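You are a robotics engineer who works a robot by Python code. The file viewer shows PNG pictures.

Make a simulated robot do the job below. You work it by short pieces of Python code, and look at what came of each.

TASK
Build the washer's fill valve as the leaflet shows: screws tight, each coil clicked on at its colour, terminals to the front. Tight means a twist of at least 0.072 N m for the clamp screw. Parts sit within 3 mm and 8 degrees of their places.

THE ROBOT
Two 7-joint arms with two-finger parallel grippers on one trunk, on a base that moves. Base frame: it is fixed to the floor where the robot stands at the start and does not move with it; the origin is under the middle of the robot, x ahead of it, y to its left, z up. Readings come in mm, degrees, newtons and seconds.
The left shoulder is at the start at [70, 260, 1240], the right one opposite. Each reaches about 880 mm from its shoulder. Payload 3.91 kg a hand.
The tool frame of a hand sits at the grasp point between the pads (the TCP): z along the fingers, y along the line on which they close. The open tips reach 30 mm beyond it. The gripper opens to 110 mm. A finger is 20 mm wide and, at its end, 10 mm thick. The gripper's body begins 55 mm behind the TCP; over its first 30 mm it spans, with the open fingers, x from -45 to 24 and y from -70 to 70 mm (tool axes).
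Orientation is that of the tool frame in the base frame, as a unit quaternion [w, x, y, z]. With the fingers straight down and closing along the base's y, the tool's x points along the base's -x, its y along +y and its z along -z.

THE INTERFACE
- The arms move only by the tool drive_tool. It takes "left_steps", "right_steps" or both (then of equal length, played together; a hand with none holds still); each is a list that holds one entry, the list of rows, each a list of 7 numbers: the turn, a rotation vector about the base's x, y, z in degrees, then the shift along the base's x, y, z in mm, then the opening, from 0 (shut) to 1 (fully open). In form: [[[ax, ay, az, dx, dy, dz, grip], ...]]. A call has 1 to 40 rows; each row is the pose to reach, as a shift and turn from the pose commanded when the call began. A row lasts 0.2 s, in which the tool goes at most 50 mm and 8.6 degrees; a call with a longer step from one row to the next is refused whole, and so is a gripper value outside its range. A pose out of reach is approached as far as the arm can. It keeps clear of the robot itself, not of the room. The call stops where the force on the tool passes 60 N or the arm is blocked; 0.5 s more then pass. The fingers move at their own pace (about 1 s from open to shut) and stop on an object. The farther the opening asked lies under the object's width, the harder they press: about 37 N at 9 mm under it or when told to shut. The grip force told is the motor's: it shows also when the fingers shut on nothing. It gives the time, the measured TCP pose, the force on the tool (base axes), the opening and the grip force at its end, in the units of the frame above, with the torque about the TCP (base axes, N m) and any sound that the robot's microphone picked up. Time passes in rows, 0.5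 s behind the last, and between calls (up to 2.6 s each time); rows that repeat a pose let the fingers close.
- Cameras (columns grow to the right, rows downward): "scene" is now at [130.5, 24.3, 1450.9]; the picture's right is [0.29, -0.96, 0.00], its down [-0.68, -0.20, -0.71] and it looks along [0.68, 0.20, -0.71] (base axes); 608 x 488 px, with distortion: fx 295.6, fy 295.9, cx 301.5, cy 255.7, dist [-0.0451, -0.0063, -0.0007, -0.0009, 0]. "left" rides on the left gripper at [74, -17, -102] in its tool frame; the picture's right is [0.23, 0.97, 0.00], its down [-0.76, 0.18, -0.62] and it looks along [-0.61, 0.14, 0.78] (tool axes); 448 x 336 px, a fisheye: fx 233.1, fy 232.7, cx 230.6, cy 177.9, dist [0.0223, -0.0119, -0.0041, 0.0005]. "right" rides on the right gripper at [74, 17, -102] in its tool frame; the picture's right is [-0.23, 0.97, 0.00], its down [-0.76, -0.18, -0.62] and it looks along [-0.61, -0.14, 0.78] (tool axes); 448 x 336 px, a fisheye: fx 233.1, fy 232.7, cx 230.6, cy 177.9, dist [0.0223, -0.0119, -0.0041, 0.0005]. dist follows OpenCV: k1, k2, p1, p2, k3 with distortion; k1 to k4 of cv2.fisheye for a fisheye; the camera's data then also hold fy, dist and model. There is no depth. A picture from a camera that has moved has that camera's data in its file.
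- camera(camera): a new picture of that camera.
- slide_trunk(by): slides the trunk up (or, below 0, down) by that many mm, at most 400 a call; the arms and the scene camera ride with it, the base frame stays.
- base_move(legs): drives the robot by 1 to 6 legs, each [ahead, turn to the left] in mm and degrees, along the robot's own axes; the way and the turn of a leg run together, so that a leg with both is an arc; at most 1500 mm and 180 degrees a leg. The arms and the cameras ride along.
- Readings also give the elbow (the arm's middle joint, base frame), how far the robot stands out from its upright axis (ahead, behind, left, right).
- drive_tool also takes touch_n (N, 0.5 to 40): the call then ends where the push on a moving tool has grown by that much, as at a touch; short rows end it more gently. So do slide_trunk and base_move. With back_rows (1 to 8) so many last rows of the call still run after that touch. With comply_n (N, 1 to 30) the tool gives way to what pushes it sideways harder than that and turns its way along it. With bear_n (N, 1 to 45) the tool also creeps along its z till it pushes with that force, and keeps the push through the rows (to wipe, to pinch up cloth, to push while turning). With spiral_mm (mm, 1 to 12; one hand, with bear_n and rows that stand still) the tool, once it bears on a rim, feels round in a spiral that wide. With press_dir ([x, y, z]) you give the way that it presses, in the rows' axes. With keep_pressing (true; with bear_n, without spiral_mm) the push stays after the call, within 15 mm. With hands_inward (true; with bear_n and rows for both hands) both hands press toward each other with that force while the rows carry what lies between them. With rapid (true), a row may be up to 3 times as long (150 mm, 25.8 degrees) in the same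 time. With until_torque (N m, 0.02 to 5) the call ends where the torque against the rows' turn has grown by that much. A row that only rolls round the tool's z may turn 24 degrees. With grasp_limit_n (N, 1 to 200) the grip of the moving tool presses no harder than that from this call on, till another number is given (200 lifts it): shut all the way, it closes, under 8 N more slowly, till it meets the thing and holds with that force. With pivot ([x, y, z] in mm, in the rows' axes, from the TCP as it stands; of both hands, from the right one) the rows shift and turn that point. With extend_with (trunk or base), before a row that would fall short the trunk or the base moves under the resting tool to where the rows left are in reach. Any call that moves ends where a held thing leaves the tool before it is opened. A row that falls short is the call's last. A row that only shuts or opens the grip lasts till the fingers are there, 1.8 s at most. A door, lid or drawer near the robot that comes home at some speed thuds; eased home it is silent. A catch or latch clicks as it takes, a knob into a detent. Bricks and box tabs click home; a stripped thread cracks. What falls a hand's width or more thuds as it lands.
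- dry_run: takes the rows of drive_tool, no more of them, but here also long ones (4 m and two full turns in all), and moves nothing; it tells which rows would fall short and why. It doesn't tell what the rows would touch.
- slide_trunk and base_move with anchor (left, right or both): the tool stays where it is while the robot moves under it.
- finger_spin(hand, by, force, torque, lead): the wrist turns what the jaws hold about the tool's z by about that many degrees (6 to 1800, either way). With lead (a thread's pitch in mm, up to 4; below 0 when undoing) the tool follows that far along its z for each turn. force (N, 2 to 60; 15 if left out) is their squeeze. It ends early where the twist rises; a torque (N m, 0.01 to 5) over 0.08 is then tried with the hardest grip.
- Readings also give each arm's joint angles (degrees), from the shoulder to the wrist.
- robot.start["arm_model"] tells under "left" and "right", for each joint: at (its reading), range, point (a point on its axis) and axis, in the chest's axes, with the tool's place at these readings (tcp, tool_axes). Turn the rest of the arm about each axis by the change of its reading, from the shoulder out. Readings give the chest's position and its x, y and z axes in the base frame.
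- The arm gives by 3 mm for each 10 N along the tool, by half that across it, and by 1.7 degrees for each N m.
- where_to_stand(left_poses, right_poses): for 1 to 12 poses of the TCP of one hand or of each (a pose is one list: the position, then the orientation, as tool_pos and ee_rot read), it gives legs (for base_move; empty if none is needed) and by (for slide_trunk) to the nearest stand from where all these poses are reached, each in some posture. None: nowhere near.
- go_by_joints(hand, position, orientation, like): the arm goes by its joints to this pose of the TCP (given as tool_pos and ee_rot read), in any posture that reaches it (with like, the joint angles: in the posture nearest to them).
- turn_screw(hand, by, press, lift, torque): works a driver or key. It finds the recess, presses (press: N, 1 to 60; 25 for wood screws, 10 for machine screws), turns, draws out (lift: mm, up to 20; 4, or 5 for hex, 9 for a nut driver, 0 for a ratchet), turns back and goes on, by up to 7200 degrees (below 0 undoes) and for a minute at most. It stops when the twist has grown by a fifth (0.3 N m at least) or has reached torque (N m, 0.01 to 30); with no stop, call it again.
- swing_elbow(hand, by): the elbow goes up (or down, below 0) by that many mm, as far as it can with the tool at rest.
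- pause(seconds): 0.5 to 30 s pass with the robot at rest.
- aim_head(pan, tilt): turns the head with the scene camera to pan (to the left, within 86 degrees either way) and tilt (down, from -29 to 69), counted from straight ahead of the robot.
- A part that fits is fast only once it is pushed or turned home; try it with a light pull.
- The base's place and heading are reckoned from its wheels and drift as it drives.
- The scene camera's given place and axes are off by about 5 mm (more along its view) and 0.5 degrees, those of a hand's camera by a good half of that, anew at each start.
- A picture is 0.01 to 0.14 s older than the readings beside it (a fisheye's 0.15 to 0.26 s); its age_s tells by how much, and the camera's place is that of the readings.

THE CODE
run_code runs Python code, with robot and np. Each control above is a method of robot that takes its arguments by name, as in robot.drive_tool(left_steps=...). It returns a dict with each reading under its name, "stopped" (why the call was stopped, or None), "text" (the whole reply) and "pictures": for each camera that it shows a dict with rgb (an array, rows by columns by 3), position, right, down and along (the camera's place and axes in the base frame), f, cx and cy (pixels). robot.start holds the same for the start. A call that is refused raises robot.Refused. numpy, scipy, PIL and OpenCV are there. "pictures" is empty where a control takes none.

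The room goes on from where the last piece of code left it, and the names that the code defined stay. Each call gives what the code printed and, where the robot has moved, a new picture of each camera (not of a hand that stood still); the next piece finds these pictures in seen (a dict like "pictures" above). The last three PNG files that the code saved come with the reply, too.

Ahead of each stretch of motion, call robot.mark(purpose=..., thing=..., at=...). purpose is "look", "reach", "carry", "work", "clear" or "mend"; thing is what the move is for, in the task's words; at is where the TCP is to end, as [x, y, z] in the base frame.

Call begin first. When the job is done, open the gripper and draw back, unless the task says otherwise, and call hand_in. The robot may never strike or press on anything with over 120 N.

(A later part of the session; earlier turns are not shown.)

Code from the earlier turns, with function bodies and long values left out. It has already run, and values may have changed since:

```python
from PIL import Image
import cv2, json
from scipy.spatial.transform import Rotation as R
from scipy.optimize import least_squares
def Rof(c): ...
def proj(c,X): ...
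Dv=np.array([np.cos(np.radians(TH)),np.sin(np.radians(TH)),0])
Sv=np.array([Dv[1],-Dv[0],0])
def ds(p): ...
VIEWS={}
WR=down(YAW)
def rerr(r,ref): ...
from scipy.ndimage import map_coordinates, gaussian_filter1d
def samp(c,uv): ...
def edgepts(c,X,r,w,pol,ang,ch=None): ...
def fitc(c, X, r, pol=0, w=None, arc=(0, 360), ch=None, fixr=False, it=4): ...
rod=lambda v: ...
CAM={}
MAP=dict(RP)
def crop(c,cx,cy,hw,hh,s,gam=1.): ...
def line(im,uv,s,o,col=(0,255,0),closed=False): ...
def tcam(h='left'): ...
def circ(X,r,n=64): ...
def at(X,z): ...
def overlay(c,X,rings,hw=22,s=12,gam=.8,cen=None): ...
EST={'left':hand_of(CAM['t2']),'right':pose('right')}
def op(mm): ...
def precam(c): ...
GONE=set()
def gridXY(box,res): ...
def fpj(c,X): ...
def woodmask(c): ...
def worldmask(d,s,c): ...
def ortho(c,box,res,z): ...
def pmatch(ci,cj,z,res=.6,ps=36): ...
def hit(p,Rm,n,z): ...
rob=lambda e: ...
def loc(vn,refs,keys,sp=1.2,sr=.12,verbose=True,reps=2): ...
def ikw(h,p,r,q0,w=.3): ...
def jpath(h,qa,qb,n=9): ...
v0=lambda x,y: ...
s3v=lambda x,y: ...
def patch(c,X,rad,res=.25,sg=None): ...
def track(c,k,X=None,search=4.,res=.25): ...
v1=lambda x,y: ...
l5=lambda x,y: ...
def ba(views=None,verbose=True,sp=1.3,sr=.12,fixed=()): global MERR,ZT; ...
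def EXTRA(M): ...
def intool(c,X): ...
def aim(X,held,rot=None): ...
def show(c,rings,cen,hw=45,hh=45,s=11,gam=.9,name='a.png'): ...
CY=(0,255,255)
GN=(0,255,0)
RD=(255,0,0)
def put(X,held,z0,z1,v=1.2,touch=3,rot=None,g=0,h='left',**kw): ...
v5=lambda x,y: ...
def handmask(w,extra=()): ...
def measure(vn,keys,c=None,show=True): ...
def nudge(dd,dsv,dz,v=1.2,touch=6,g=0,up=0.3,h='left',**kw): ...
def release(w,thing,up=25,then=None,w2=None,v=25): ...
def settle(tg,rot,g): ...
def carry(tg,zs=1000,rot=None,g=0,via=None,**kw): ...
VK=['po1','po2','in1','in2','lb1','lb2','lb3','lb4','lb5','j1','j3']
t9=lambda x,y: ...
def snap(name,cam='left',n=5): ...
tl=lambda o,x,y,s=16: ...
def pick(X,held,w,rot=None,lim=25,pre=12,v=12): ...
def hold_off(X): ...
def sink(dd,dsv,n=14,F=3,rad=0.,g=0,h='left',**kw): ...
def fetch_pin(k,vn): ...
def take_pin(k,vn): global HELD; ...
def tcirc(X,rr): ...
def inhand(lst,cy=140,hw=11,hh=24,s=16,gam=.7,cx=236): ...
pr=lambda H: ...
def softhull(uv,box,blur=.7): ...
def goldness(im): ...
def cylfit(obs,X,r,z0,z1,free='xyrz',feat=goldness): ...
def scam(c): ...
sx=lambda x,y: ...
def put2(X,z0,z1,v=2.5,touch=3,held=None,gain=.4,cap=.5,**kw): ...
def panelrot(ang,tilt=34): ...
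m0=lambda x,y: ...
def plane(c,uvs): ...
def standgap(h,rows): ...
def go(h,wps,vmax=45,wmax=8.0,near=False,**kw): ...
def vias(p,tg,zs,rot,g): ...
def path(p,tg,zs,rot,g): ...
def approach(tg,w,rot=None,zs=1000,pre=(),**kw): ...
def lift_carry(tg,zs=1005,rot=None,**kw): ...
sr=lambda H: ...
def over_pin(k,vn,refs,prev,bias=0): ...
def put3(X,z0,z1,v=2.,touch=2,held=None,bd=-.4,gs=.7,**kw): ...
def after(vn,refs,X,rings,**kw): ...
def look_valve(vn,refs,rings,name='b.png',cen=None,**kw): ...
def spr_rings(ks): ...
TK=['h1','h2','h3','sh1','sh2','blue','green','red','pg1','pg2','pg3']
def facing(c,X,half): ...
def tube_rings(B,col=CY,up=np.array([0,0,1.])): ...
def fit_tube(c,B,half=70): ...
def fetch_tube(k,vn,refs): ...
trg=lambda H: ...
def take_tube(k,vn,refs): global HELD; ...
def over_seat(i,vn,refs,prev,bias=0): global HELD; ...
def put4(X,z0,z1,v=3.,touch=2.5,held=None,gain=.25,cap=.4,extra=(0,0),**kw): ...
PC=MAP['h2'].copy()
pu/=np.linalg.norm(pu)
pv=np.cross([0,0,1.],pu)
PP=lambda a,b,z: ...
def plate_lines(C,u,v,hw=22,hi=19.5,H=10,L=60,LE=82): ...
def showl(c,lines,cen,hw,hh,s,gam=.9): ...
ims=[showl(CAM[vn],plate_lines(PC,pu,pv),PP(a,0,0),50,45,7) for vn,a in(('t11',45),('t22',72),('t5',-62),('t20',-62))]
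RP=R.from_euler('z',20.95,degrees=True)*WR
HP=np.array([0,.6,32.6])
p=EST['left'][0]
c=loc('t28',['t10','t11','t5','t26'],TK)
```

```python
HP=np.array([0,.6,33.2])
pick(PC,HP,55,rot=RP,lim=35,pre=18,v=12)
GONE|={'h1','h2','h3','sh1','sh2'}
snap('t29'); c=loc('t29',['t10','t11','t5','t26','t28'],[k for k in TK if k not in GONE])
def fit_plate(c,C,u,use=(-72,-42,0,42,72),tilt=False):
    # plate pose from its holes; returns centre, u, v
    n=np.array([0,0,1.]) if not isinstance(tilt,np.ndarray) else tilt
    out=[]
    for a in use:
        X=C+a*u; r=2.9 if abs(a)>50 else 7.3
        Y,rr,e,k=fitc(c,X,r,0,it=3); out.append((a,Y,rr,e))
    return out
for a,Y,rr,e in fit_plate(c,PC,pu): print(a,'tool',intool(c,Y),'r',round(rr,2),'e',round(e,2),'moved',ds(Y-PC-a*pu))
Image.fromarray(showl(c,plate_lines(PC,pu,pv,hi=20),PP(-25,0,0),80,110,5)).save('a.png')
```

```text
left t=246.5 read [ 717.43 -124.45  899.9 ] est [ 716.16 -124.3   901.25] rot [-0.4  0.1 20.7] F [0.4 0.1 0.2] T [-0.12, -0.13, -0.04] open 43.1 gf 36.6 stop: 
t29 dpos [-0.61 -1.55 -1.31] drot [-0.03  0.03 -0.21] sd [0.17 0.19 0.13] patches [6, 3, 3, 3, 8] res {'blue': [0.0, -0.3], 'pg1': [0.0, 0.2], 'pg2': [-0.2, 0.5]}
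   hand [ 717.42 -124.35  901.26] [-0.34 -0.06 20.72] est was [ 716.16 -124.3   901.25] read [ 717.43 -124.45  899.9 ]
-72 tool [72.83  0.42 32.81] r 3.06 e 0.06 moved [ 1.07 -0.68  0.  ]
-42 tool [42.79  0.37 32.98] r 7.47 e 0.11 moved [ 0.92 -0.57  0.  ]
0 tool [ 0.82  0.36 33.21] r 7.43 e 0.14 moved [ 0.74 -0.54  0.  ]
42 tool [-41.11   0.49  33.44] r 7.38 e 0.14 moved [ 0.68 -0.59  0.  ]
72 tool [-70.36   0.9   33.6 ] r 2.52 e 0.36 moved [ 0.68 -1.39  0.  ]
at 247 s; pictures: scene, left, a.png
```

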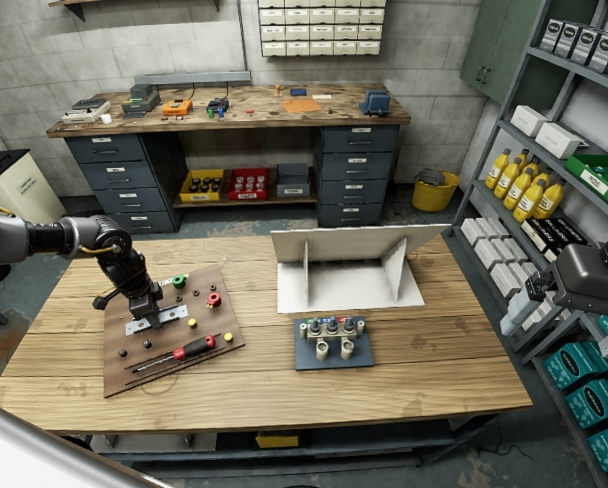

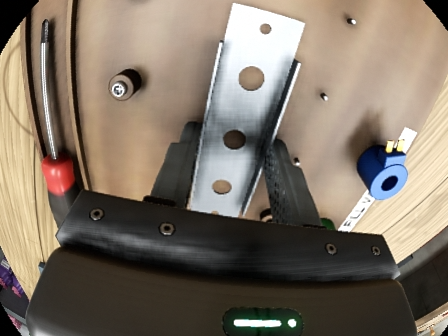

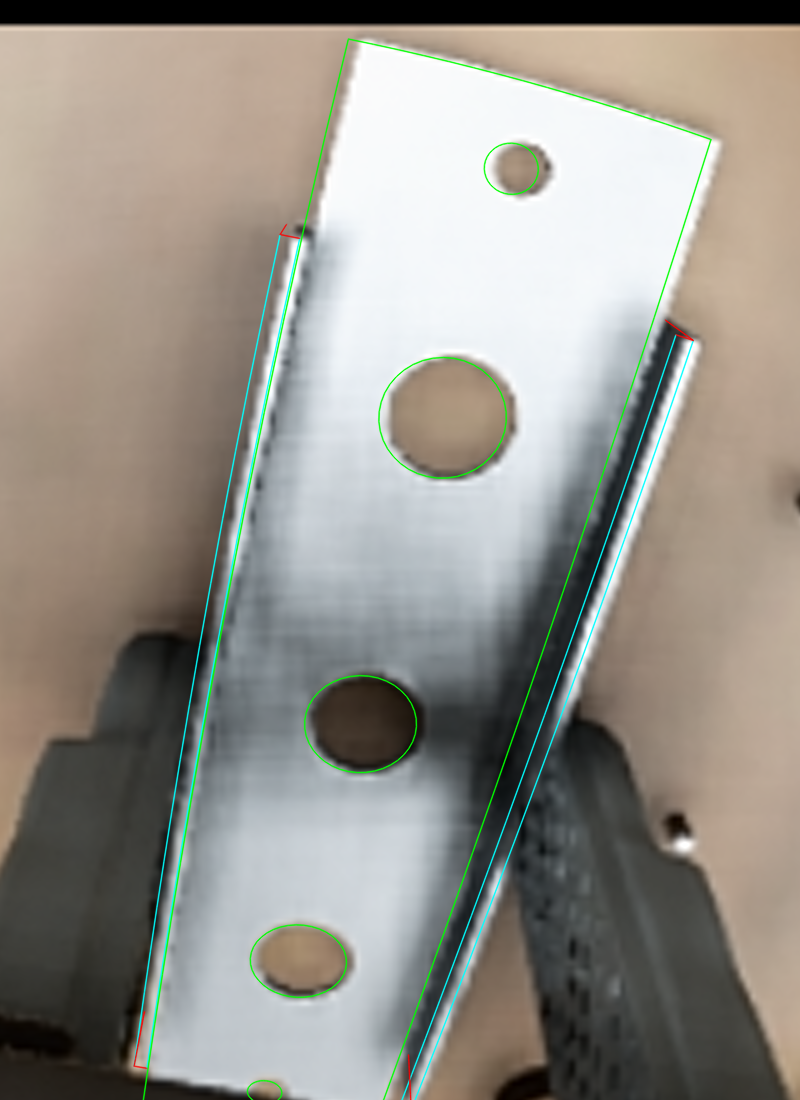

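```python
fp=fit_plate(c,PC,pu,use=(-72,-42,0,42)); T=np.array([intool(c,Y) for a,Y,rr,e in fp]); A=np.array([a for a,*_ in fp],float)
co=np.polyfit(A,T,1); HPu=co[0]/np.linalg.norm(co[0]); HELD=co[1].copy(); HPn=EST['left'][1].inv().apply([0,0,1.]); HPn-=HPu*(HPn@HPu); HPn/=np.linalg.norm(HPn)
print(HELD,HPu,HPn)
vu=MAP['po2']-MAP['po1']; vu[2]=0; vu/=np.linalg.norm(vu); VC=at((MAP['ch1']+MAP['ch2']+MAP['ch3'])/3,920.4); print(ds(VC),ds(vu),ds((MAP['po1']+MAP['po2'])/2))
def rot_for(u_t,n_t,u_w,n_w=np.array([0,0,1.])):
    return R.from_matrix(np.c_[u_w,np.cross(n_w,u_w),n_w]@np.c_[u_t,np.cross(n_t,u_t),n_t].T)
RV=rot_for(HPu,HPn,vu); print(rerr(RV,WR))
robot.mark(purpose='carry',thing='clamp plate',at=list(aim(VC,HELD,RV)))
lift_carry(aim(at(VC,964),HELD,RV),zs=1030,rot=RV)
snap('v46'); c=loc('v46',['v10','v18','v11','v41'],VK)
p,r_=EST['left']; Cn=p+r_.apply(HELD); un=r_.apply(HPu); nn=r_.apply(HPn)
print('offset',ds(Cn-VC),'axis',ds(un-vu)*57.3)
for a,Y,rr,e in fit_plate(c,Cn,un,use=(-72,-42,0,42)): print(a,'tool',intool(c,Y),'r',round(rr,2),'e',round(e,2))
Image.fromarray(showl(c,plate_lines(Cn,un,np.cross(nn,un),hi=20)+[(circ(at(MAP['ch%d'%i],952),4.9),RD) for i in(1,2,3)],Cn-25*un,80,110,5)).save('a.png')
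```

```text
[ 0.84  0.42 33.21] [-1.    0.    0.01] [-0.01 -0.   -1.  ]
[649.08 345.44 920.4 ] [0. 1. 0.] [649.25 345.33 918.39]
[-0.32 -0.12  0.21]
left t=251.2 read [649.23 347.39 997.5 ] est [648.73 346.1  997.21] rot [-0.4 -0.2  0.3] F [ 0.3 -0.3 -1.9] T [0.01, -0.01, -0.01] open 43.1 gf 36.7 stop: 
v46 dpos [ 0.11 -0.2   0.6 ] drot [-0.14 -0.05  0.04] sd [0.23 0.19 0.06] patches [34, 33, 27, 39] res {'in1': [0.0, -0.0], 'j3': [0.0, 0.1]}
   hand [649.08 346.48 997.92] [-0.35 -0.09  0.5 ] est was [648.73 346.1  997.21] read [649.23 347.39 997.5 ]
offset [ 0.37  0.4  44.31] axis [ 0.29 -0.    0.04]
-72 tool [72.77 -0.01 32.81] r 3.01 e 0.09
-42 tool [43.53  0.08 32.97] r 7.26 e 0.09
0 tool [ 2.41  0.02 33.2 ] r 7.19 e 0.19
42 tool [-39.15   0.05  33.43] r 7.09 e 0.38
at 251 s; pictures: scene, left, a.png
```

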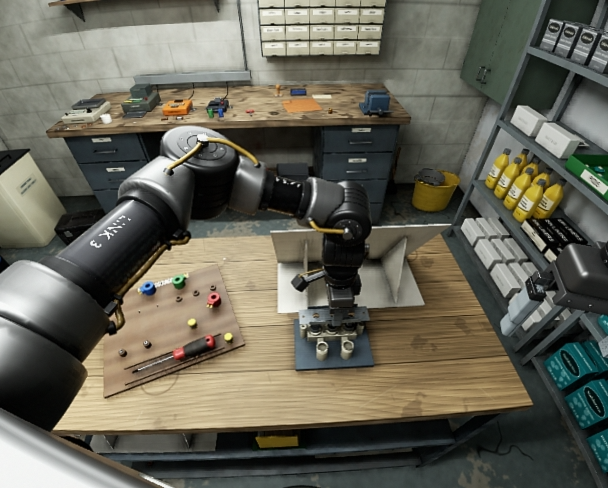

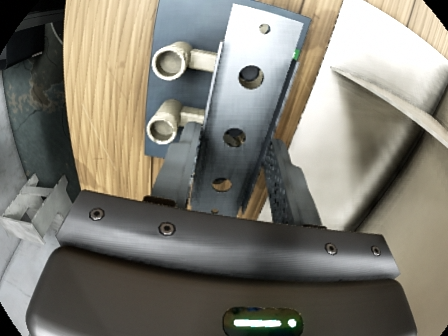

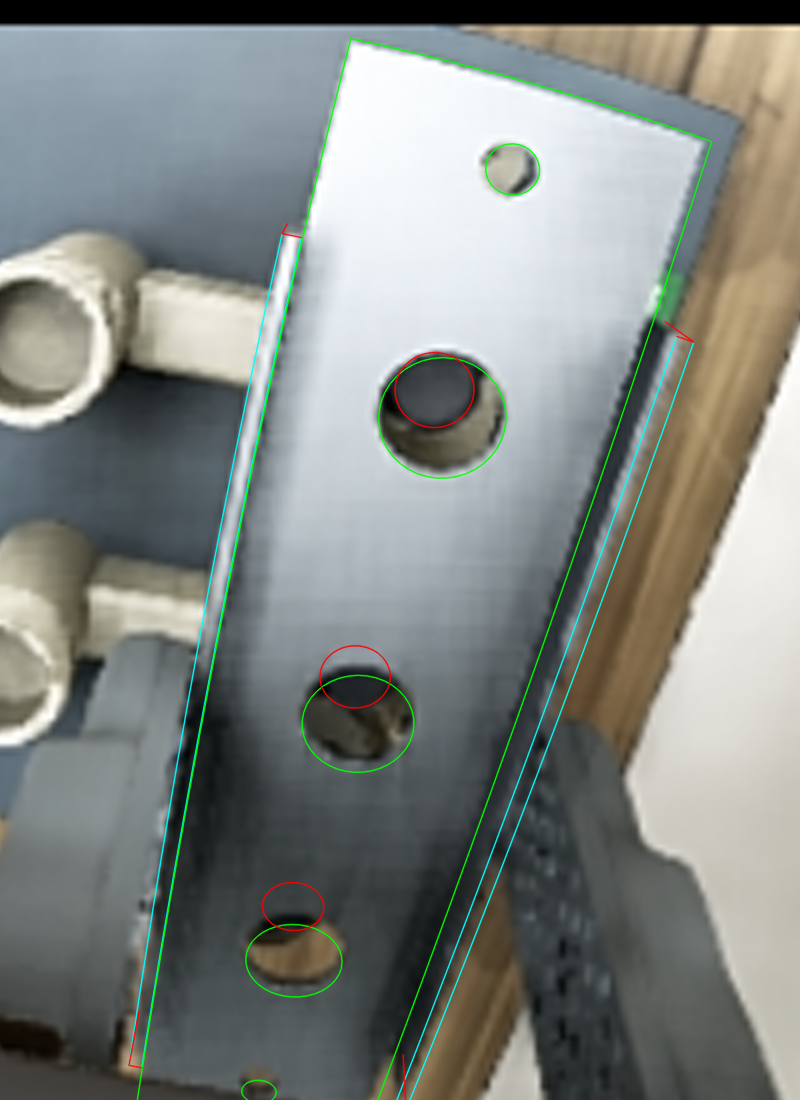

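```python
snap('v47')
ims=[]
for vn in('t29','v46','v47'):
    im,o=crop(VIEWS[vn],245,110,65,110,4,.8); ims.append(im)
Image.fromarray(np.hstack(ims)).save('a.png')
print(np.abs(VIEWS['v46']['rgbf']-VIEWS['v47']['rgbf'])[0:200,190:300].max(), np.abs(VIEWS['v46']['rgbf']-VIEWS['v47']['rgbf'])[0:200,190:300].mean())
```

```text
3.600006 0.95237267
at 251 s; pictures: a.png
```

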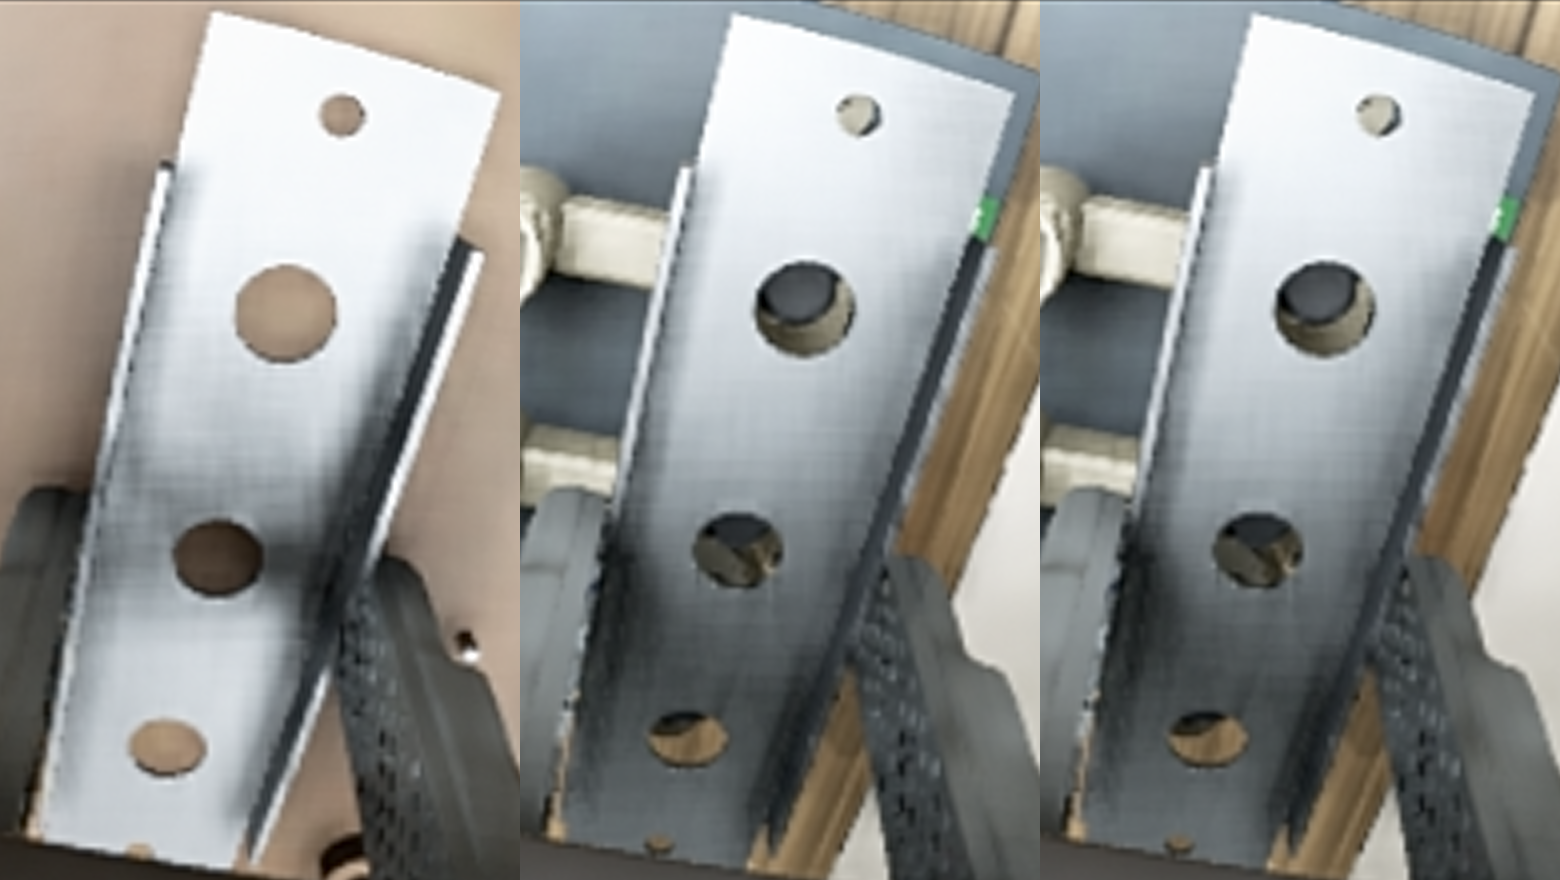

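```python
def plate_model():
    out=[]; seg=lambda A,B,n=14: np.linspace(A,B,n)
    out+=[seg([-82,-18,0],[-82,18,0]),seg([-80,-20,0],[-64,-20,0],8),seg([-80,20,0],[-64,20,0],8),seg([-58,22,10],[-15,22,10]),seg([-58,-22,10],[-15,-22,10])]
    for a,r,n in((-72,3,14),(-42,7.4,30),(0,7.4,30),(42,7.4,24)):
        t=np.linspace(0,2*np.pi,n); out.append(np.c_[a+r*np.cos(t),r*np.sin(t),0*t])
    return out
def fit_model(c,curves,C,Rm,w=1.6,it=4,prior=(3,3,4,2,2,1)):
    # curves in object frame; pose (C,Rm) in the camera's frame of reference
    e=np.zeros(6); W=lambda e,L: C+e[:3]+L@(rod(e[3:])@Rm).T
    for k in range(it):
        ob=[]
        for L in curves:
            uv=proj(c,W(e,L)); t=np.gradient(uv,axis=0); n=np.c_[-t[:,1],t[:,0]]; n/=np.linalg.norm(n,axis=1)[:,None]
            ww=w if k<2 else w*.7; rr=np.linspace(-ww,ww,31); v=samp(c,uv[:,None,:]+n[:,None,:]*rr[None,:,None])
            g=np.linalg.norm(gaussian_filter1d(v,.4/(rr[1]-rr[0]),axis=1,order=1,mode='nearest'),axis=2); i=g.argmax(1); ok=(i>1)&(i<29)&(g.max(1)/(rr[1]-rr[0])>18)
            ob.append((L[ok],(uv+n*rr[i][:,None])[ok],n[ok]))
        L=np.vstack([o[0] for o in ob]); U=np.vstack([o[1] for o in ob]); N=np.vstack([o[2] for o in ob])
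        o=least_squares(lambda e:np.r_[((proj(c,W(e,L))-U)*N).sum(1)/.2,e/np.array(prior)],e,loss='soft_l1'); e=o.x
    return C+e[:3],rod(e[3:])@Rm,float(np.median(np.abs(o.fun[:len(L)]))*.2),len(L),np.sqrt(np.diag(np.linalg.inv(o.jac.T@o.jac)))
def tview(vn):
    c=dict(tcam()); c['rgb']=VIEWS[vn]['rgb']; c['rgbf']=VIEWS[vn]['rgbf']; return c
Rp0=np.c_[HPu,np.cross(HPn,HPu),HPn]
for vn,dz in(('t29',0),('v46',2.5),('v47',1.5)):
    C_,R_,e,n,sd=fit_model(tview(vn),plate_model(),HELD+[0,0,dz],Rp0); print(vn,C_,np.degrees(R.from_matrix(R_@Rp0.T).as_rotvec()),round(e,3),n,sd)
c=tview('v46'); Image.fromarray(showl(c,plate_lines(C_,R_[:,0],R_[:,1],hi=20),C_-25*R_[:,0],70,110,6)).save('a.png')
```

```text
t29 [ 0.8   0.43 33.29] [ 0.64 -0.01 -0.03] 0.149 156 [0.03 0.03 0.07 0.25 0.09 0.03]
v46 [ 0.76  0.49 36.38] [-0.08 -0.76  0.12] 0.196 152 [0.03 0.04 0.08 0.29 0.11 0.04]
v47 [ 0.76  0.44 36.31] [ 0.08 -0.84  0.16] 0.213 153 [0.03 0.04 0.08 0.28 0.11 0.04]
at 251 s; pictures: a.png
```

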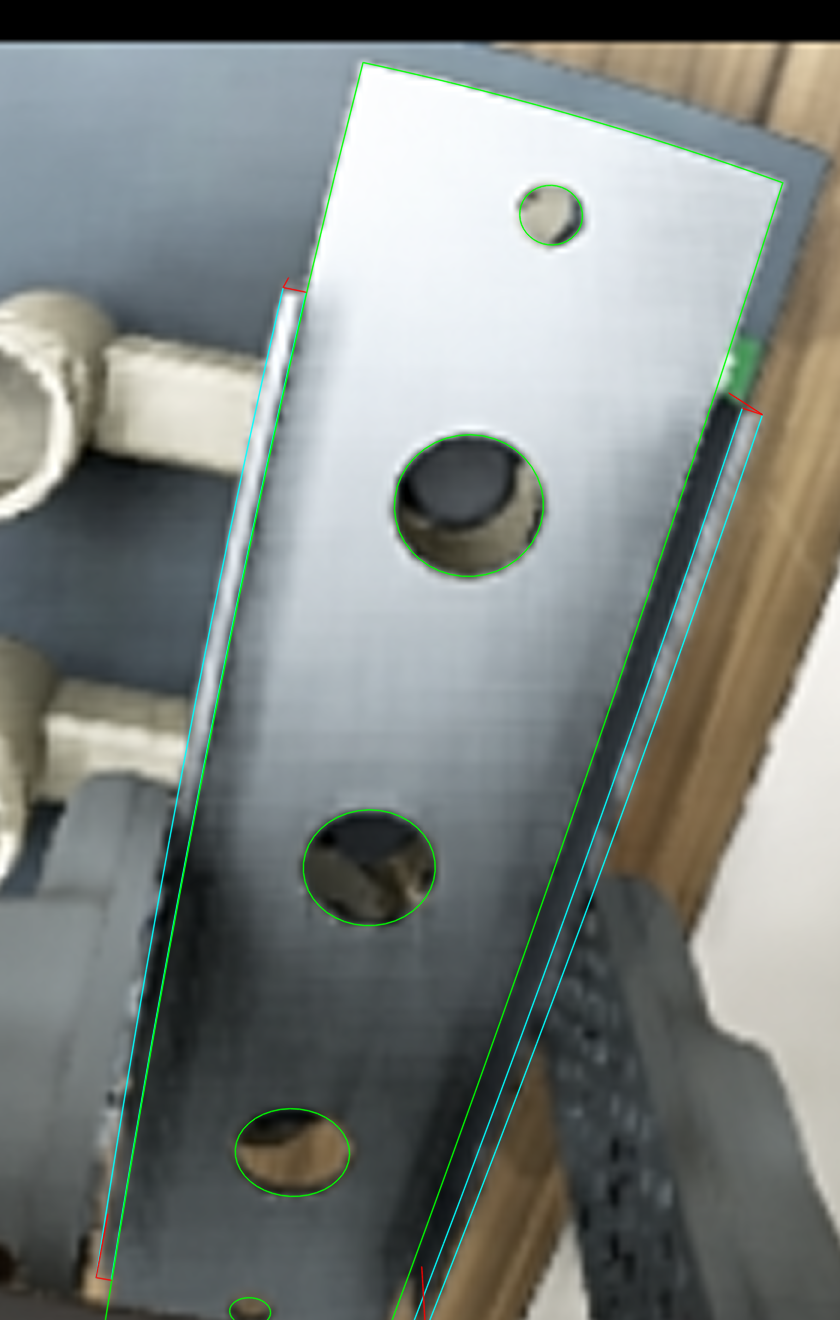

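```python
HELD=np.array([.76,.47,36.35]); Rpl=R_.copy()
p,r_=EST['left']; print('offset',ds(p+r_.apply(HELD)-VC),'axis',ds(r_.apply(Rpl[:,0])-vu)*57.3)
RV=rot_for(Rpl[:,0],Rpl[:,2],vu); print(rerr(RV,WR))
off=(p+r_.apply(HELD)-VC)*[1,1,0]; X=VC+.25*off
go('left',[(aim(at(X,957),HELD,RV),RV,0),(aim(at(X,918),HELD,RV),RV,0)],vmax=4.2,touch_n=4,ease=False)
snap('v48'); c=loc('v48',['v10','v18','v11','v39','v46'],[k for k in VK if k[:2]!='po'])
C_,R_,e,n,sd=fit_model(tview('v48'),plate_model()[:6],HELD,Rpl); print(C_,np.degrees(R.from_matrix(R_@Rp0.T).as_rotvec()),round(e,3),n,sd)
p,r_=EST['left']; Cn=p+r_.apply(C_); un=r_.apply(R_[:,0]); print('plate',ds(Cn-VC),ds(un-vu)*57.3)
Image.fromarray(showl(c,plate_lines(Cn,un,r_.apply(R_[:,1]),hi=20)+[(circ(MAP['po1'],2.8),RD)],Cn-25*un,70,110,6)).save('a.png')
```

```text
offset [ 0.41  0.5  41.17] axis [ 0.13 -0.01  0.87]
[ 0.52 -0.04  0.36]
left t=254.3 read [648.24 346.64 956.  ] est [648.24 346.64 956.  ] rot [ 1.  -0.1  0.3] F [ 0.1  0.  -1.5] T [0.0, -0.01, 0.0] open 43.1 gf 36.6 stop: stopped in row 12 (left hand): the force on the tool changed by as much as 
v48 dpos [-0.81  0.31  0.87] drot [-0.08  0.16  0.01] sd [0.17 0.14 0.17] patches [28, 28, 27, 28, 28] res {'in1': [-0.2, -0.1], 'lb2': [0.0, 0.1], 'j3': [-0.2, 0.1]}
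   hand [647.94 346.5  957.37] [0.79 0.03 0.52] est was [648.24 346.64 956.  ] read [648.24 346.64 956.  ]
[ 0.72  0.44 37.34] [1.05 0.12 0.13] 0.159 70 [0.04 0.14 0.47 0.44 0.44 0.12]
plate [-0.69 -0.19 -0.36] [ 0.18 -0.01 -1.22]
at 254 s; pictures: scene, left, a.png
```

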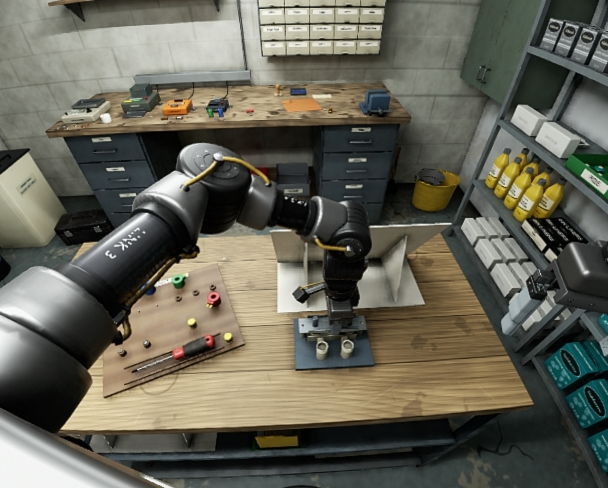

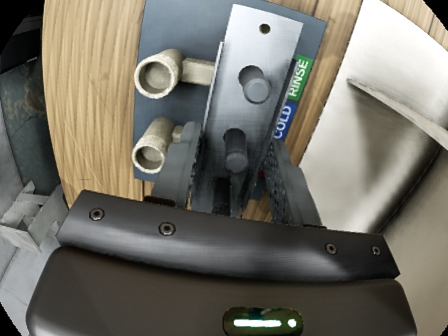

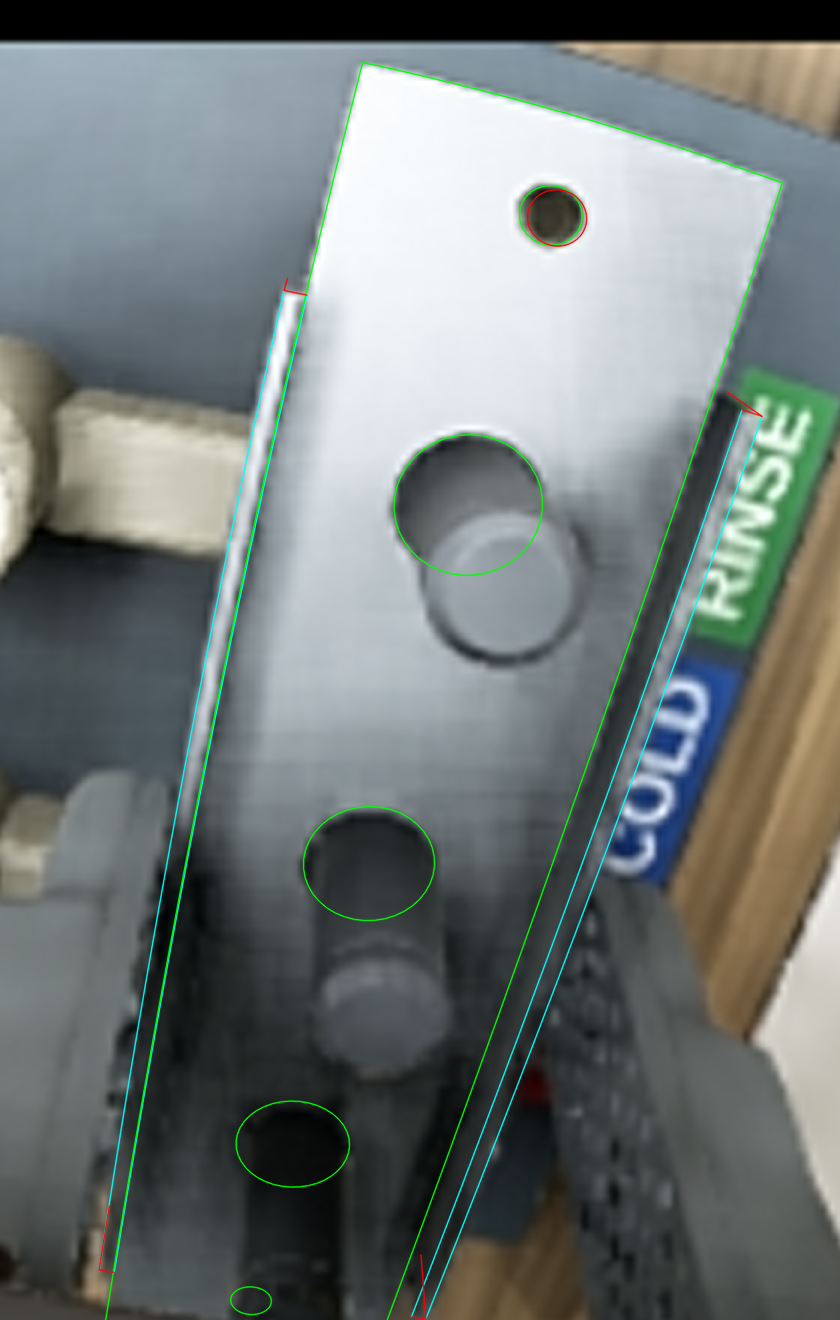

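```python
robot.mark(purpose='work',thing='clamp plate',at=list(EST['left'][0]+.6*Dv))
sink(.65,.1,n=5,F=3)
snap('v49'); c=loc('v49',['v10','v18','v11','v39','v48'],[k for k in VK if k[:2]!='po'])
C_,R_,e,n,sd=fit_model(tview('v49'),plate_model()[:6],HELD,Rpl); print(C_,np.degrees(R.from_matrix(R_@Rp0.T).as_rotvec()),round(e,3),n,sd)
p,r_=EST['left']; Cn=p+r_.apply(C_); un=r_.apply(R_[:,0]); print('plate',ds(Cn-VC),ds(un-vu)*57.3,'holes',ds(Cn-72*un-MAP['po1']),ds(Cn+72*un-MAP['po2']))
Image.fromarray(showl(c,plate_lines(Cn,un,r_.apply(R_[:,1]),hi=20)+[(circ(MAP['po1'],2.8),RD)],Cn-55*un,45,45,12)).save('a.png')
```

```text
sink t=255.6 [648.39 346.81 955.5 ] F [-0.5 -0.   2.9] open 43.1 None
v49 dpos [-0.76 -0.48  0.28] drot [-0.07  0.06 -0.05] sd [0.2  0.15 0.4 ] patches [28, 28, 27, 28, 28] res {'in1': [-0.2, -0.1], 'j3': [-0.1, 0.3]}
   hand [648.11 346.65 956.71] [0.46 0.07 0.51] est was [648.39 346.81 955.5 ] read [648.39 346.81 955.5 ]
[ 0.78  0.44 36.43] [ 0.96 -0.78  0.17] 0.202 71 [0.04 0.14 0.48 0.45 0.46 0.11]
plate [-0.49  0.13 -0.11] [ 0.14 -0.    0.  ] holes [-0.83  0.28  1.9 ] [-0.48  0.2   1.9 ]
at 256 s; pictures: scene, a.png
```

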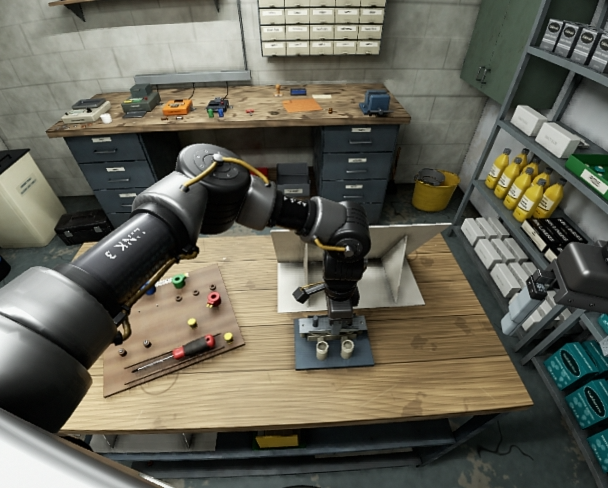

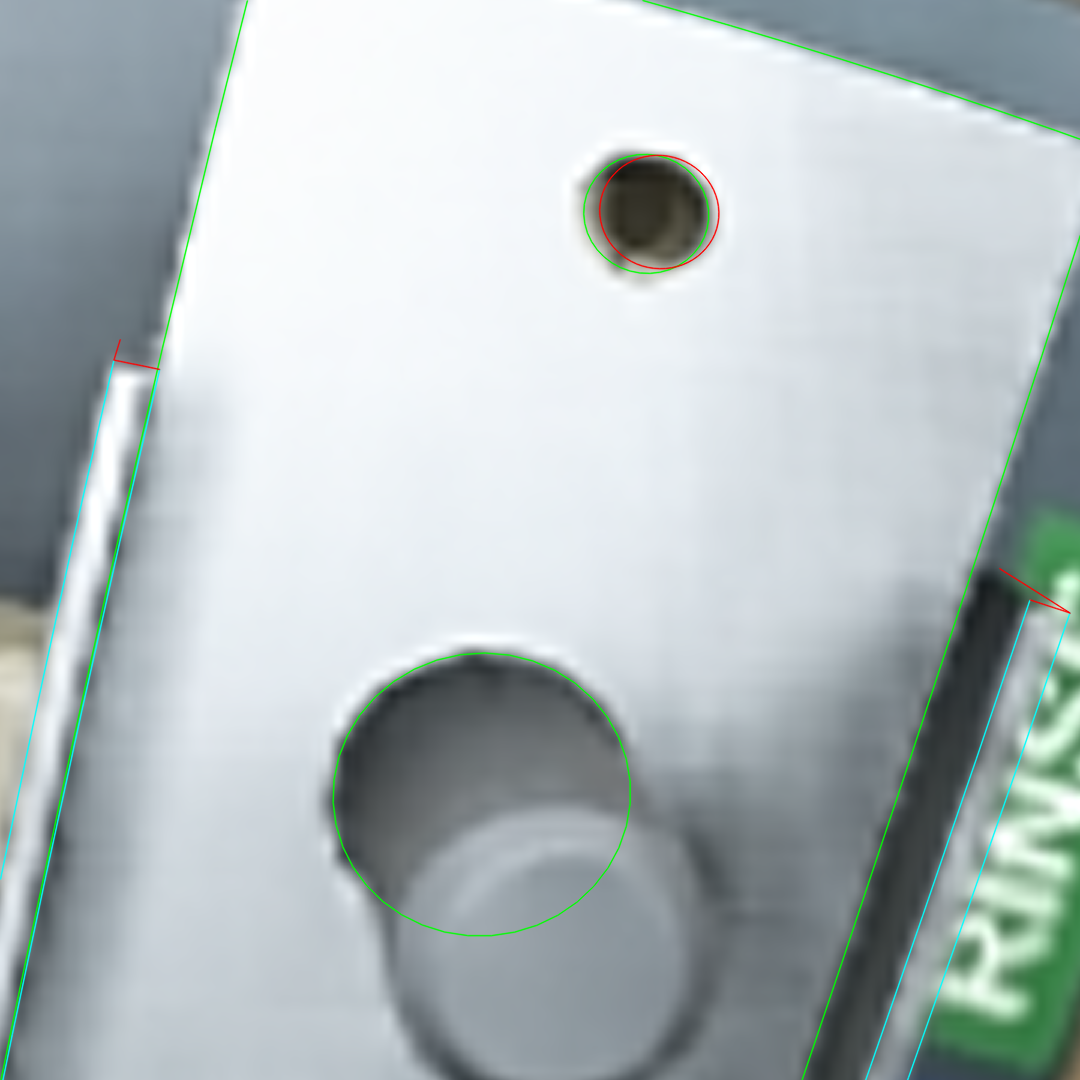

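```python
p,r_=EST['left']; r2=R.from_euler('z',-.14,degrees=True)*r_; q=p+.55*Dv-.15*Sv
robot.mark(purpose='work',thing='clamp plate',at=list(q))
go('left',[(p+[0,0,1.3],r_,0),(q+[0,0,1.3],r2,0),(q+[0,0,.6],r2,0)],vmax=2)
snap('v50'); c=loc('v50',['v10','v18','v11','v39','v49'],[k for k in VK if k[:2]!='po'])
C_,R_,e,n,sd=fit_model(tview('v50'),plate_model()[:6],HELD,Rpl); print(C_,np.degrees(R.from_matrix(R_@Rp0.T).as_rotvec()),round(e,3),n,sd)
p,r_=EST['left']; Cn=p+r_.apply(C_); un=r_.apply(R_[:,0]); print('plate',ds(Cn-VC),ds(un-vu)*57.3,'holes',ds(Cn-72*un-MAP['po1']),ds(Cn+72*un-MAP['po2']))
Image.fromarray(showl(c,plate_lines(Cn,un,r_.apply(R_[:,1]),hi=20)+[(circ(MAP['po1'],2.8),RD)],Cn-55*un,45,45,12)).save('a.png')
```

```text
left t=256.3 read [649.21 347.17 955.2 ] est [648.66 346.5  957.31] rot [ 0.9 -0.2 -0.1] F [ 0.3 -0.2  0.1] T [-0.08, -0.01, -0.03] open 43.1 gf 36.7 stop: 
v50 dpos [-1.57  0.95  0.15] drot [0.04 0.06 0.39] sd [0.17 0.13 0.17] patches [28, 28, 27, 28, 28] res {'in1': [-0.3, -0.1], 'lb1': [-0.1, 0.0], 'j3': [-0.0, 0.4]}
   hand [648.43 347.19 956.98] [ 0.75 -0.01  0.44] est was [648.66 346.5  957.31] read [649.21 347.17 955.2 ]
[ 0.67  0.35 37.01] [1.58 0.17 0.18] 0.155 70 [0.04 0.16 0.47 0.51 0.45 0.13]
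plate [-0.31  0.59 -0.42] [ 0.04 -0.01 -1.24] holes [-0.54  0.75  3.16] [-0.43  0.64  0.04]
at 256 s; pictures: scene, a.png
```

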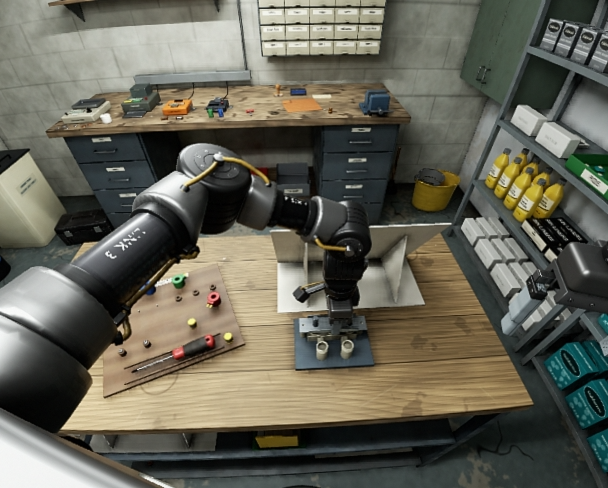

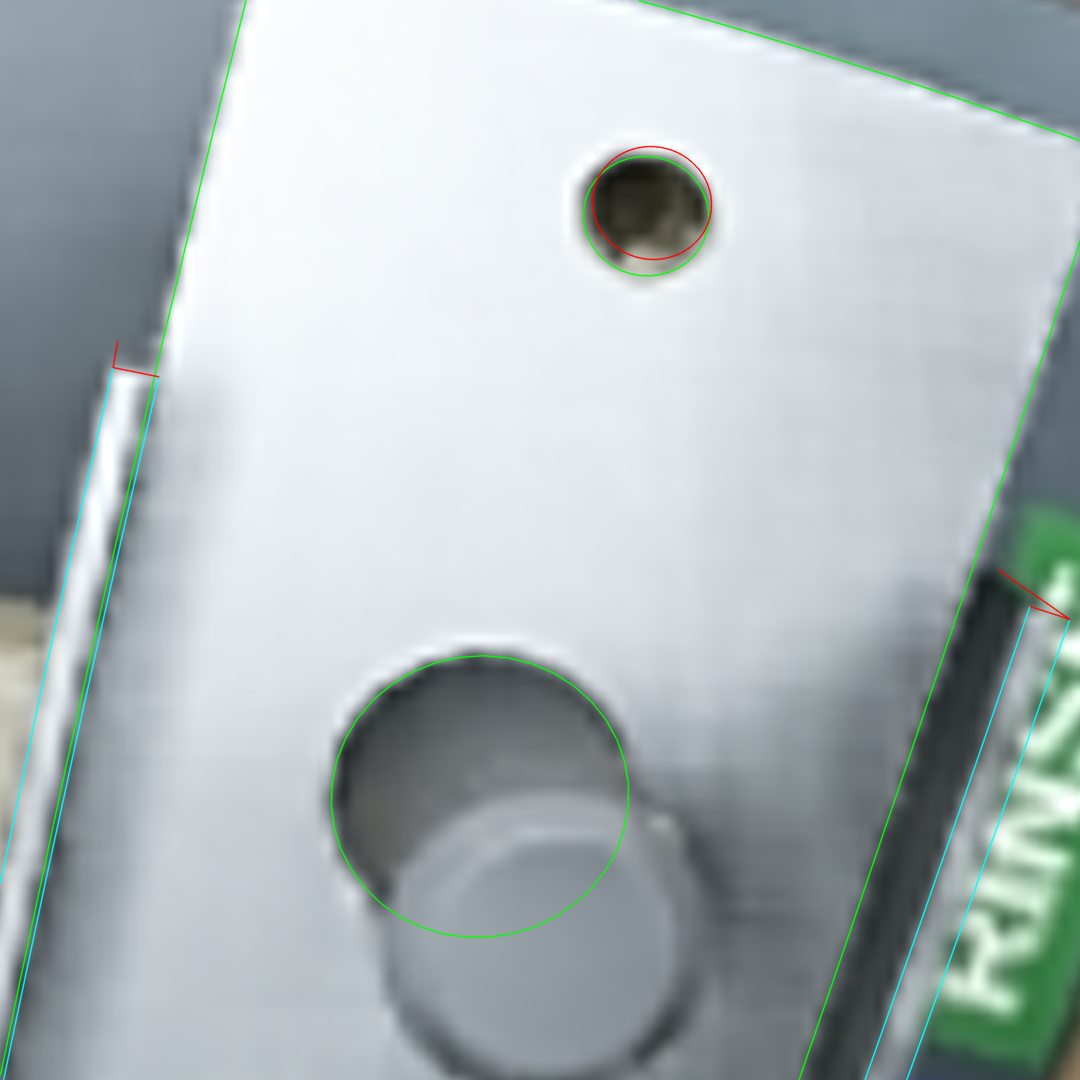

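```python
def plate_now(vn,refs):
    global C_,R_,Cn,un
    snap(vn); c=loc(vn,refs,[k for k in VK if k[:2]!='po'])
    C_,R_,e,n,sd=fit_model(tview(vn),plate_model()[:6],HELD,Rpl)
    p,r_=EST['left']; Cn=p+r_.apply(C_); un=r_.apply(R_[:,0]); print('plate',ds(Cn-VC),ds(un-vu)*57.3,'holes',ds(Cn-72*un-MAP['po1']),ds(Cn+72*un-MAP['po2']))
    Image.fromarray(showl(c,plate_lines(Cn,un,r_.apply(R_[:,1]),hi=20)+[(circ(MAP['po1'],2.8),RD)],Cn-55*un,45,45,12)).save('a.png')
sink(.55,-.6,n=4,F=1.5)
plate_now('v51',['v10','v18','v11','v39','v49'])
```

```text
sink t=257.3 [649.03 347.09 954.8 ] F [ 0.4 -0.2  0.6] open 43.1 None
v51 dpos [-1.16  0.93 -0.74] drot [-0.08  0.09 -0.05] sd [0.16 0.13 0.16] patches [27, 27, 27, 27, 27] res {'in1': [-0.1, -0.1], 'lb1': [-0.0, 0.1], 'j3': [-0.2, 0.1]}
   hand [648.79 346.78 956.41] [ 0.48 -0.09 -0.01] est was [649.03 347.09 954.8 ] read [649.03 347.09 954.8 ]
plate [ 0.08  0.32 -1.15] [-0.35 -0.01 -0.85] holes [0.36 0.48 1.94] [-0.53  0.39 -0.21]
at 257 s; pictures: scene, a.png
```

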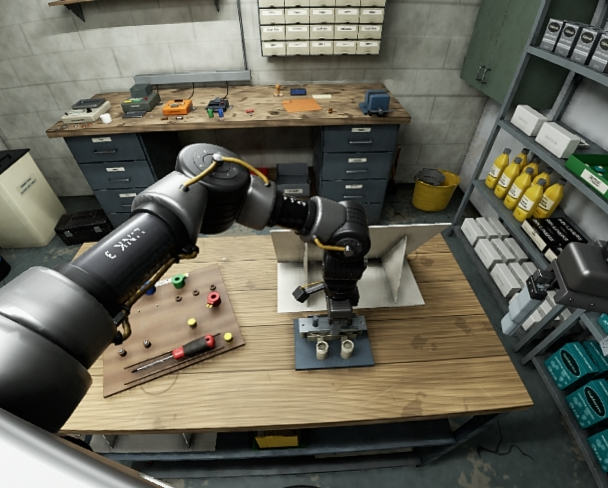

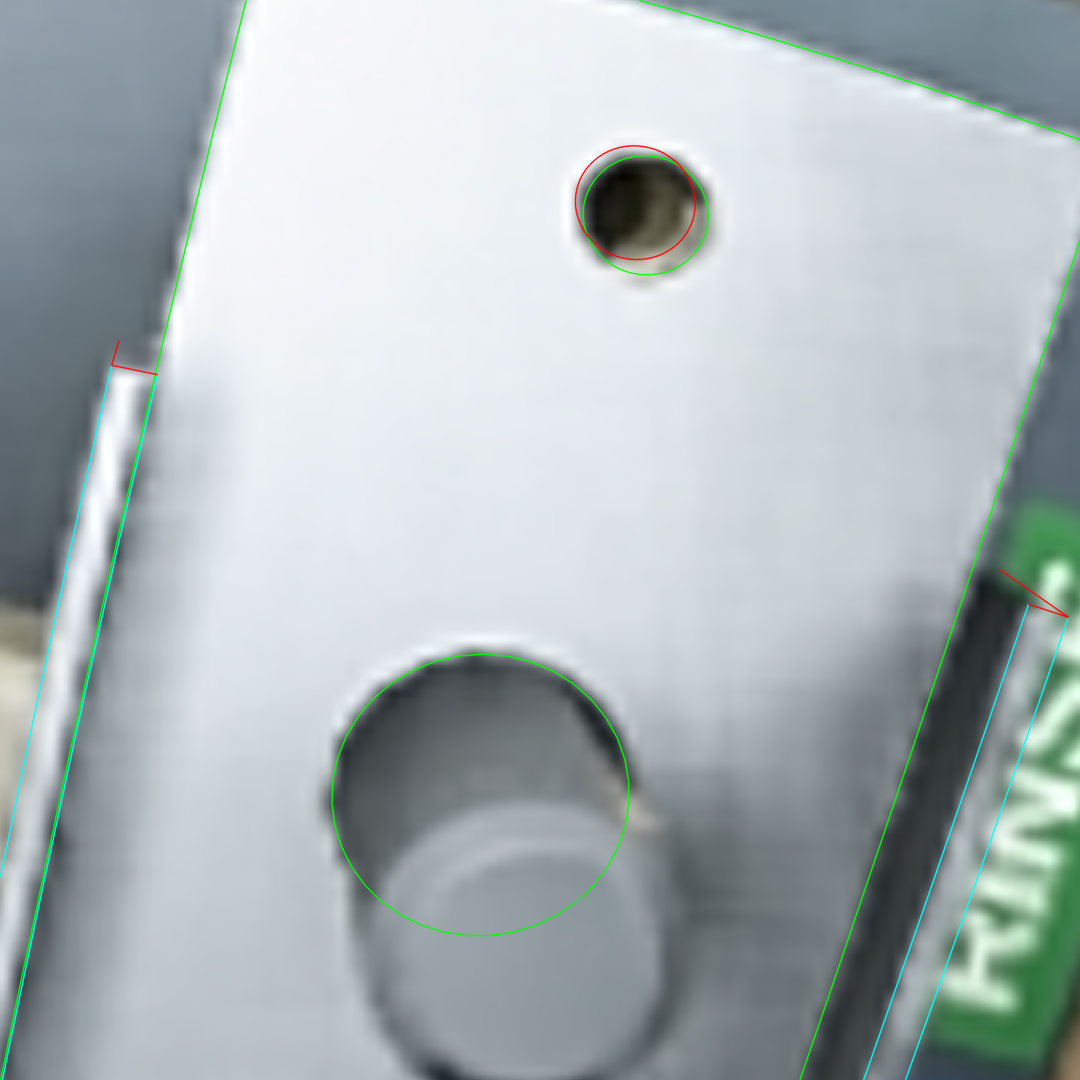

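```python
print(ds(MAP['scr1']),ds(MAP['scr2']))
ims=[]
for k in('scr1','scr2'):
    row=[]
    L=[]
    for vn in CAM:
        if vn[0]!='t': continue
        c=CAM[vn]; u=proj(c,MAP[k]); dist=np.linalg.norm(MAP[k]-c['position'])
        if 15<u[0]<433 and 12<u[1]<215 and dist<260: L.append((round(dist),vn,u.round(0),round(np.degrees(np.arccos((c['position']-MAP[k])[2]/dist)))))
    L.sort(key=lambda x:x[0]); print(k,L)
    for dist,vn,u,a in L[:10]:
        im=show(CAM[vn],[],MAP[k],hw=20,hh=20,s=7,gam=.8,name=None); im=np.ascontiguousarray(im); cv2.putText(im,vn+' %d'%a,(5,20),0,.7,(0,255,0),2); row.append(im)
    while len(row)<10: row.append(row[-1]*0)
    ims+= [np.hstack(row[:5]),np.hstack(row[5:])]
Image.fromarray(np.vstack(ims)).save('a.png')
```

```text
[ 619.23 -182.71  879.6 ] [ 641.46 -125.97  882.45]
scr1 [(151, 't3', array([296., 158.]), 37), (155, 't4', array([291., 154.]), 35), (165, 't21', array([248., 186.]), 40), (183, 't2', array([279., 133.]), 29), (188, 't6', array([121., 189.]), 48), (191, 't20', array([246., 161.]), 35), (212, 't5', array([134., 165.]), 42), (215, 't8', array([ 78., 195.]), 54), (236, 't7', array([ 94., 175.]), 49), (245, 't27', array([ 42., 166.]), 55), (255, 't1', array([240.,  96.]), 19)]
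scr2 [(137, 't29', array([120.,  88.]), 30), (165, 't28', array([142.,  75.]), 24), (183, 't11', array([37., 51.]), 44), (209, 't10', array([64., 43.]), 38), (216, 't2', array([281., 193.]), 43), (230, 't20', array([253., 214.]), 48), (244, 't5', array([156., 215.]), 50)]
at 257 s; pictures: a.png
```

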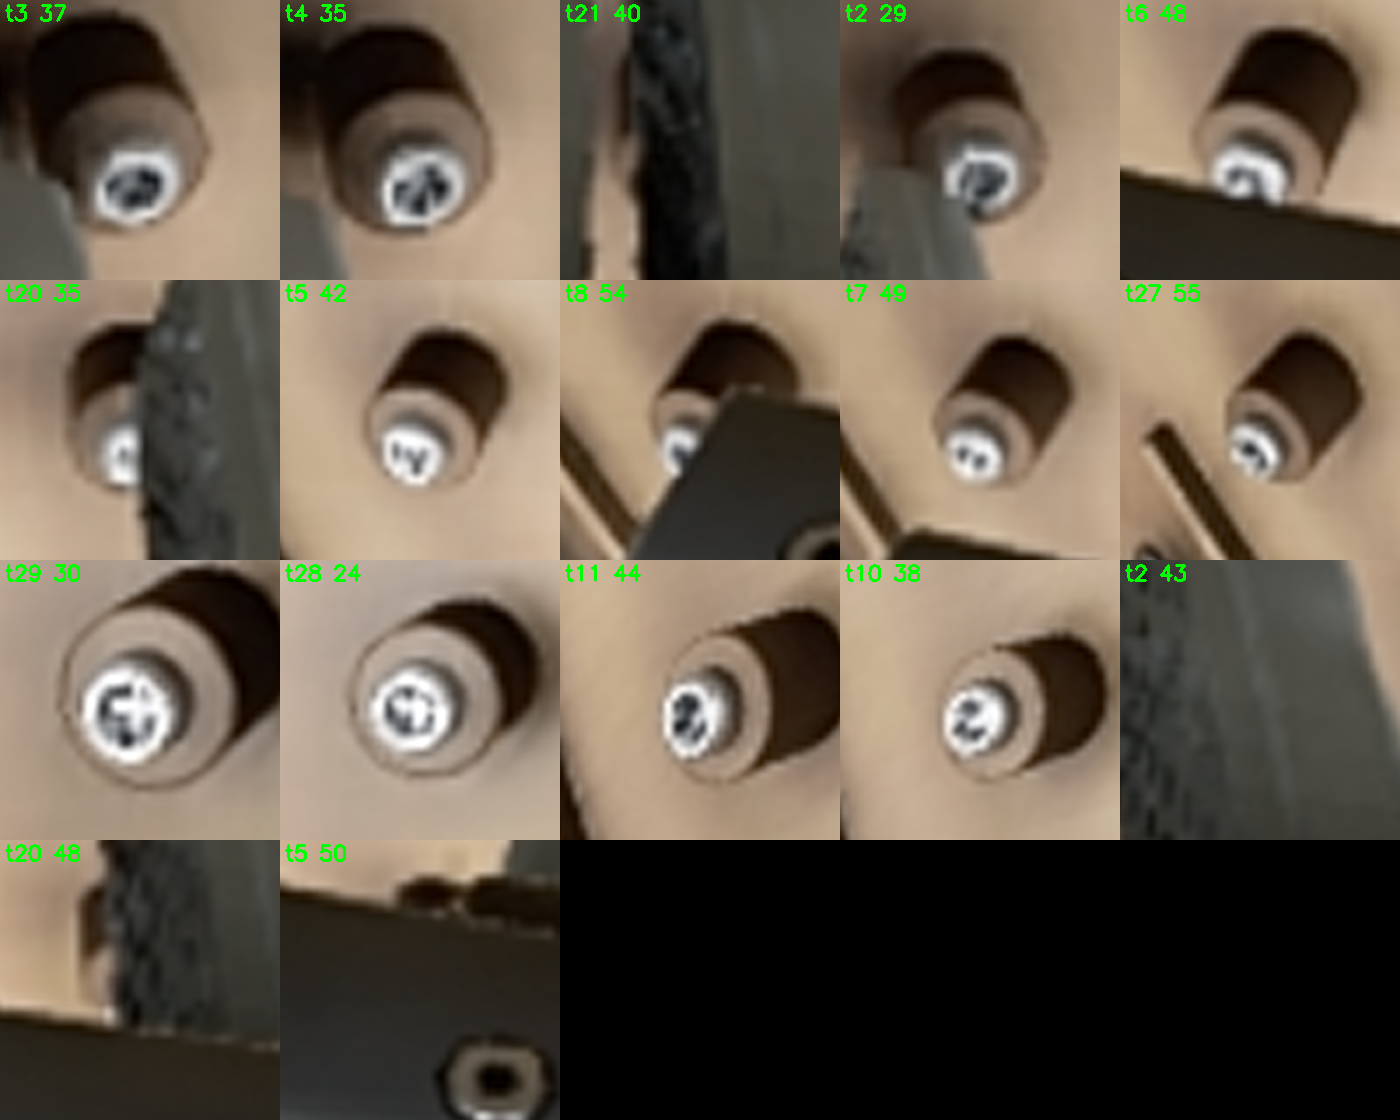

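```python
def ring_multi(views,X,r,pol=0,w=1.2,arcs=None,it=4,fixr=False):
    X=np.array(X,float); v=np.r_[X,r]
    for k in range(it):
        ob=[]
        for vn in views:
            c=CAM[vn] if isinstance(vn,str) else vn; a=np.radians(np.linspace(*(arcs(c) if arcs else (0,360)),40,endpoint=False))
            E=edgepts(c,v[:3],v[3],w if k<2 else .75*w,pol,a); ob.append((c,proj(c,E)))
        def f(v):
            return np.concatenate([np.linalg.norm(hit(c['position'],Rof(c),ray_n(c,uv),v[2])[:,:2]-v[:2],axis=1)-(r if fixr else v[3]) for c,uv in ob])
        o=least_squares(f,v,loss='soft_l1',f_scale=.1); v=o.x
    return v[:3],(r if fixr else v[3]),float(np.sqrt(np.mean(o.fun**2)))
```

```text
at 257 s; pictures: none, as the robot has not moved
```

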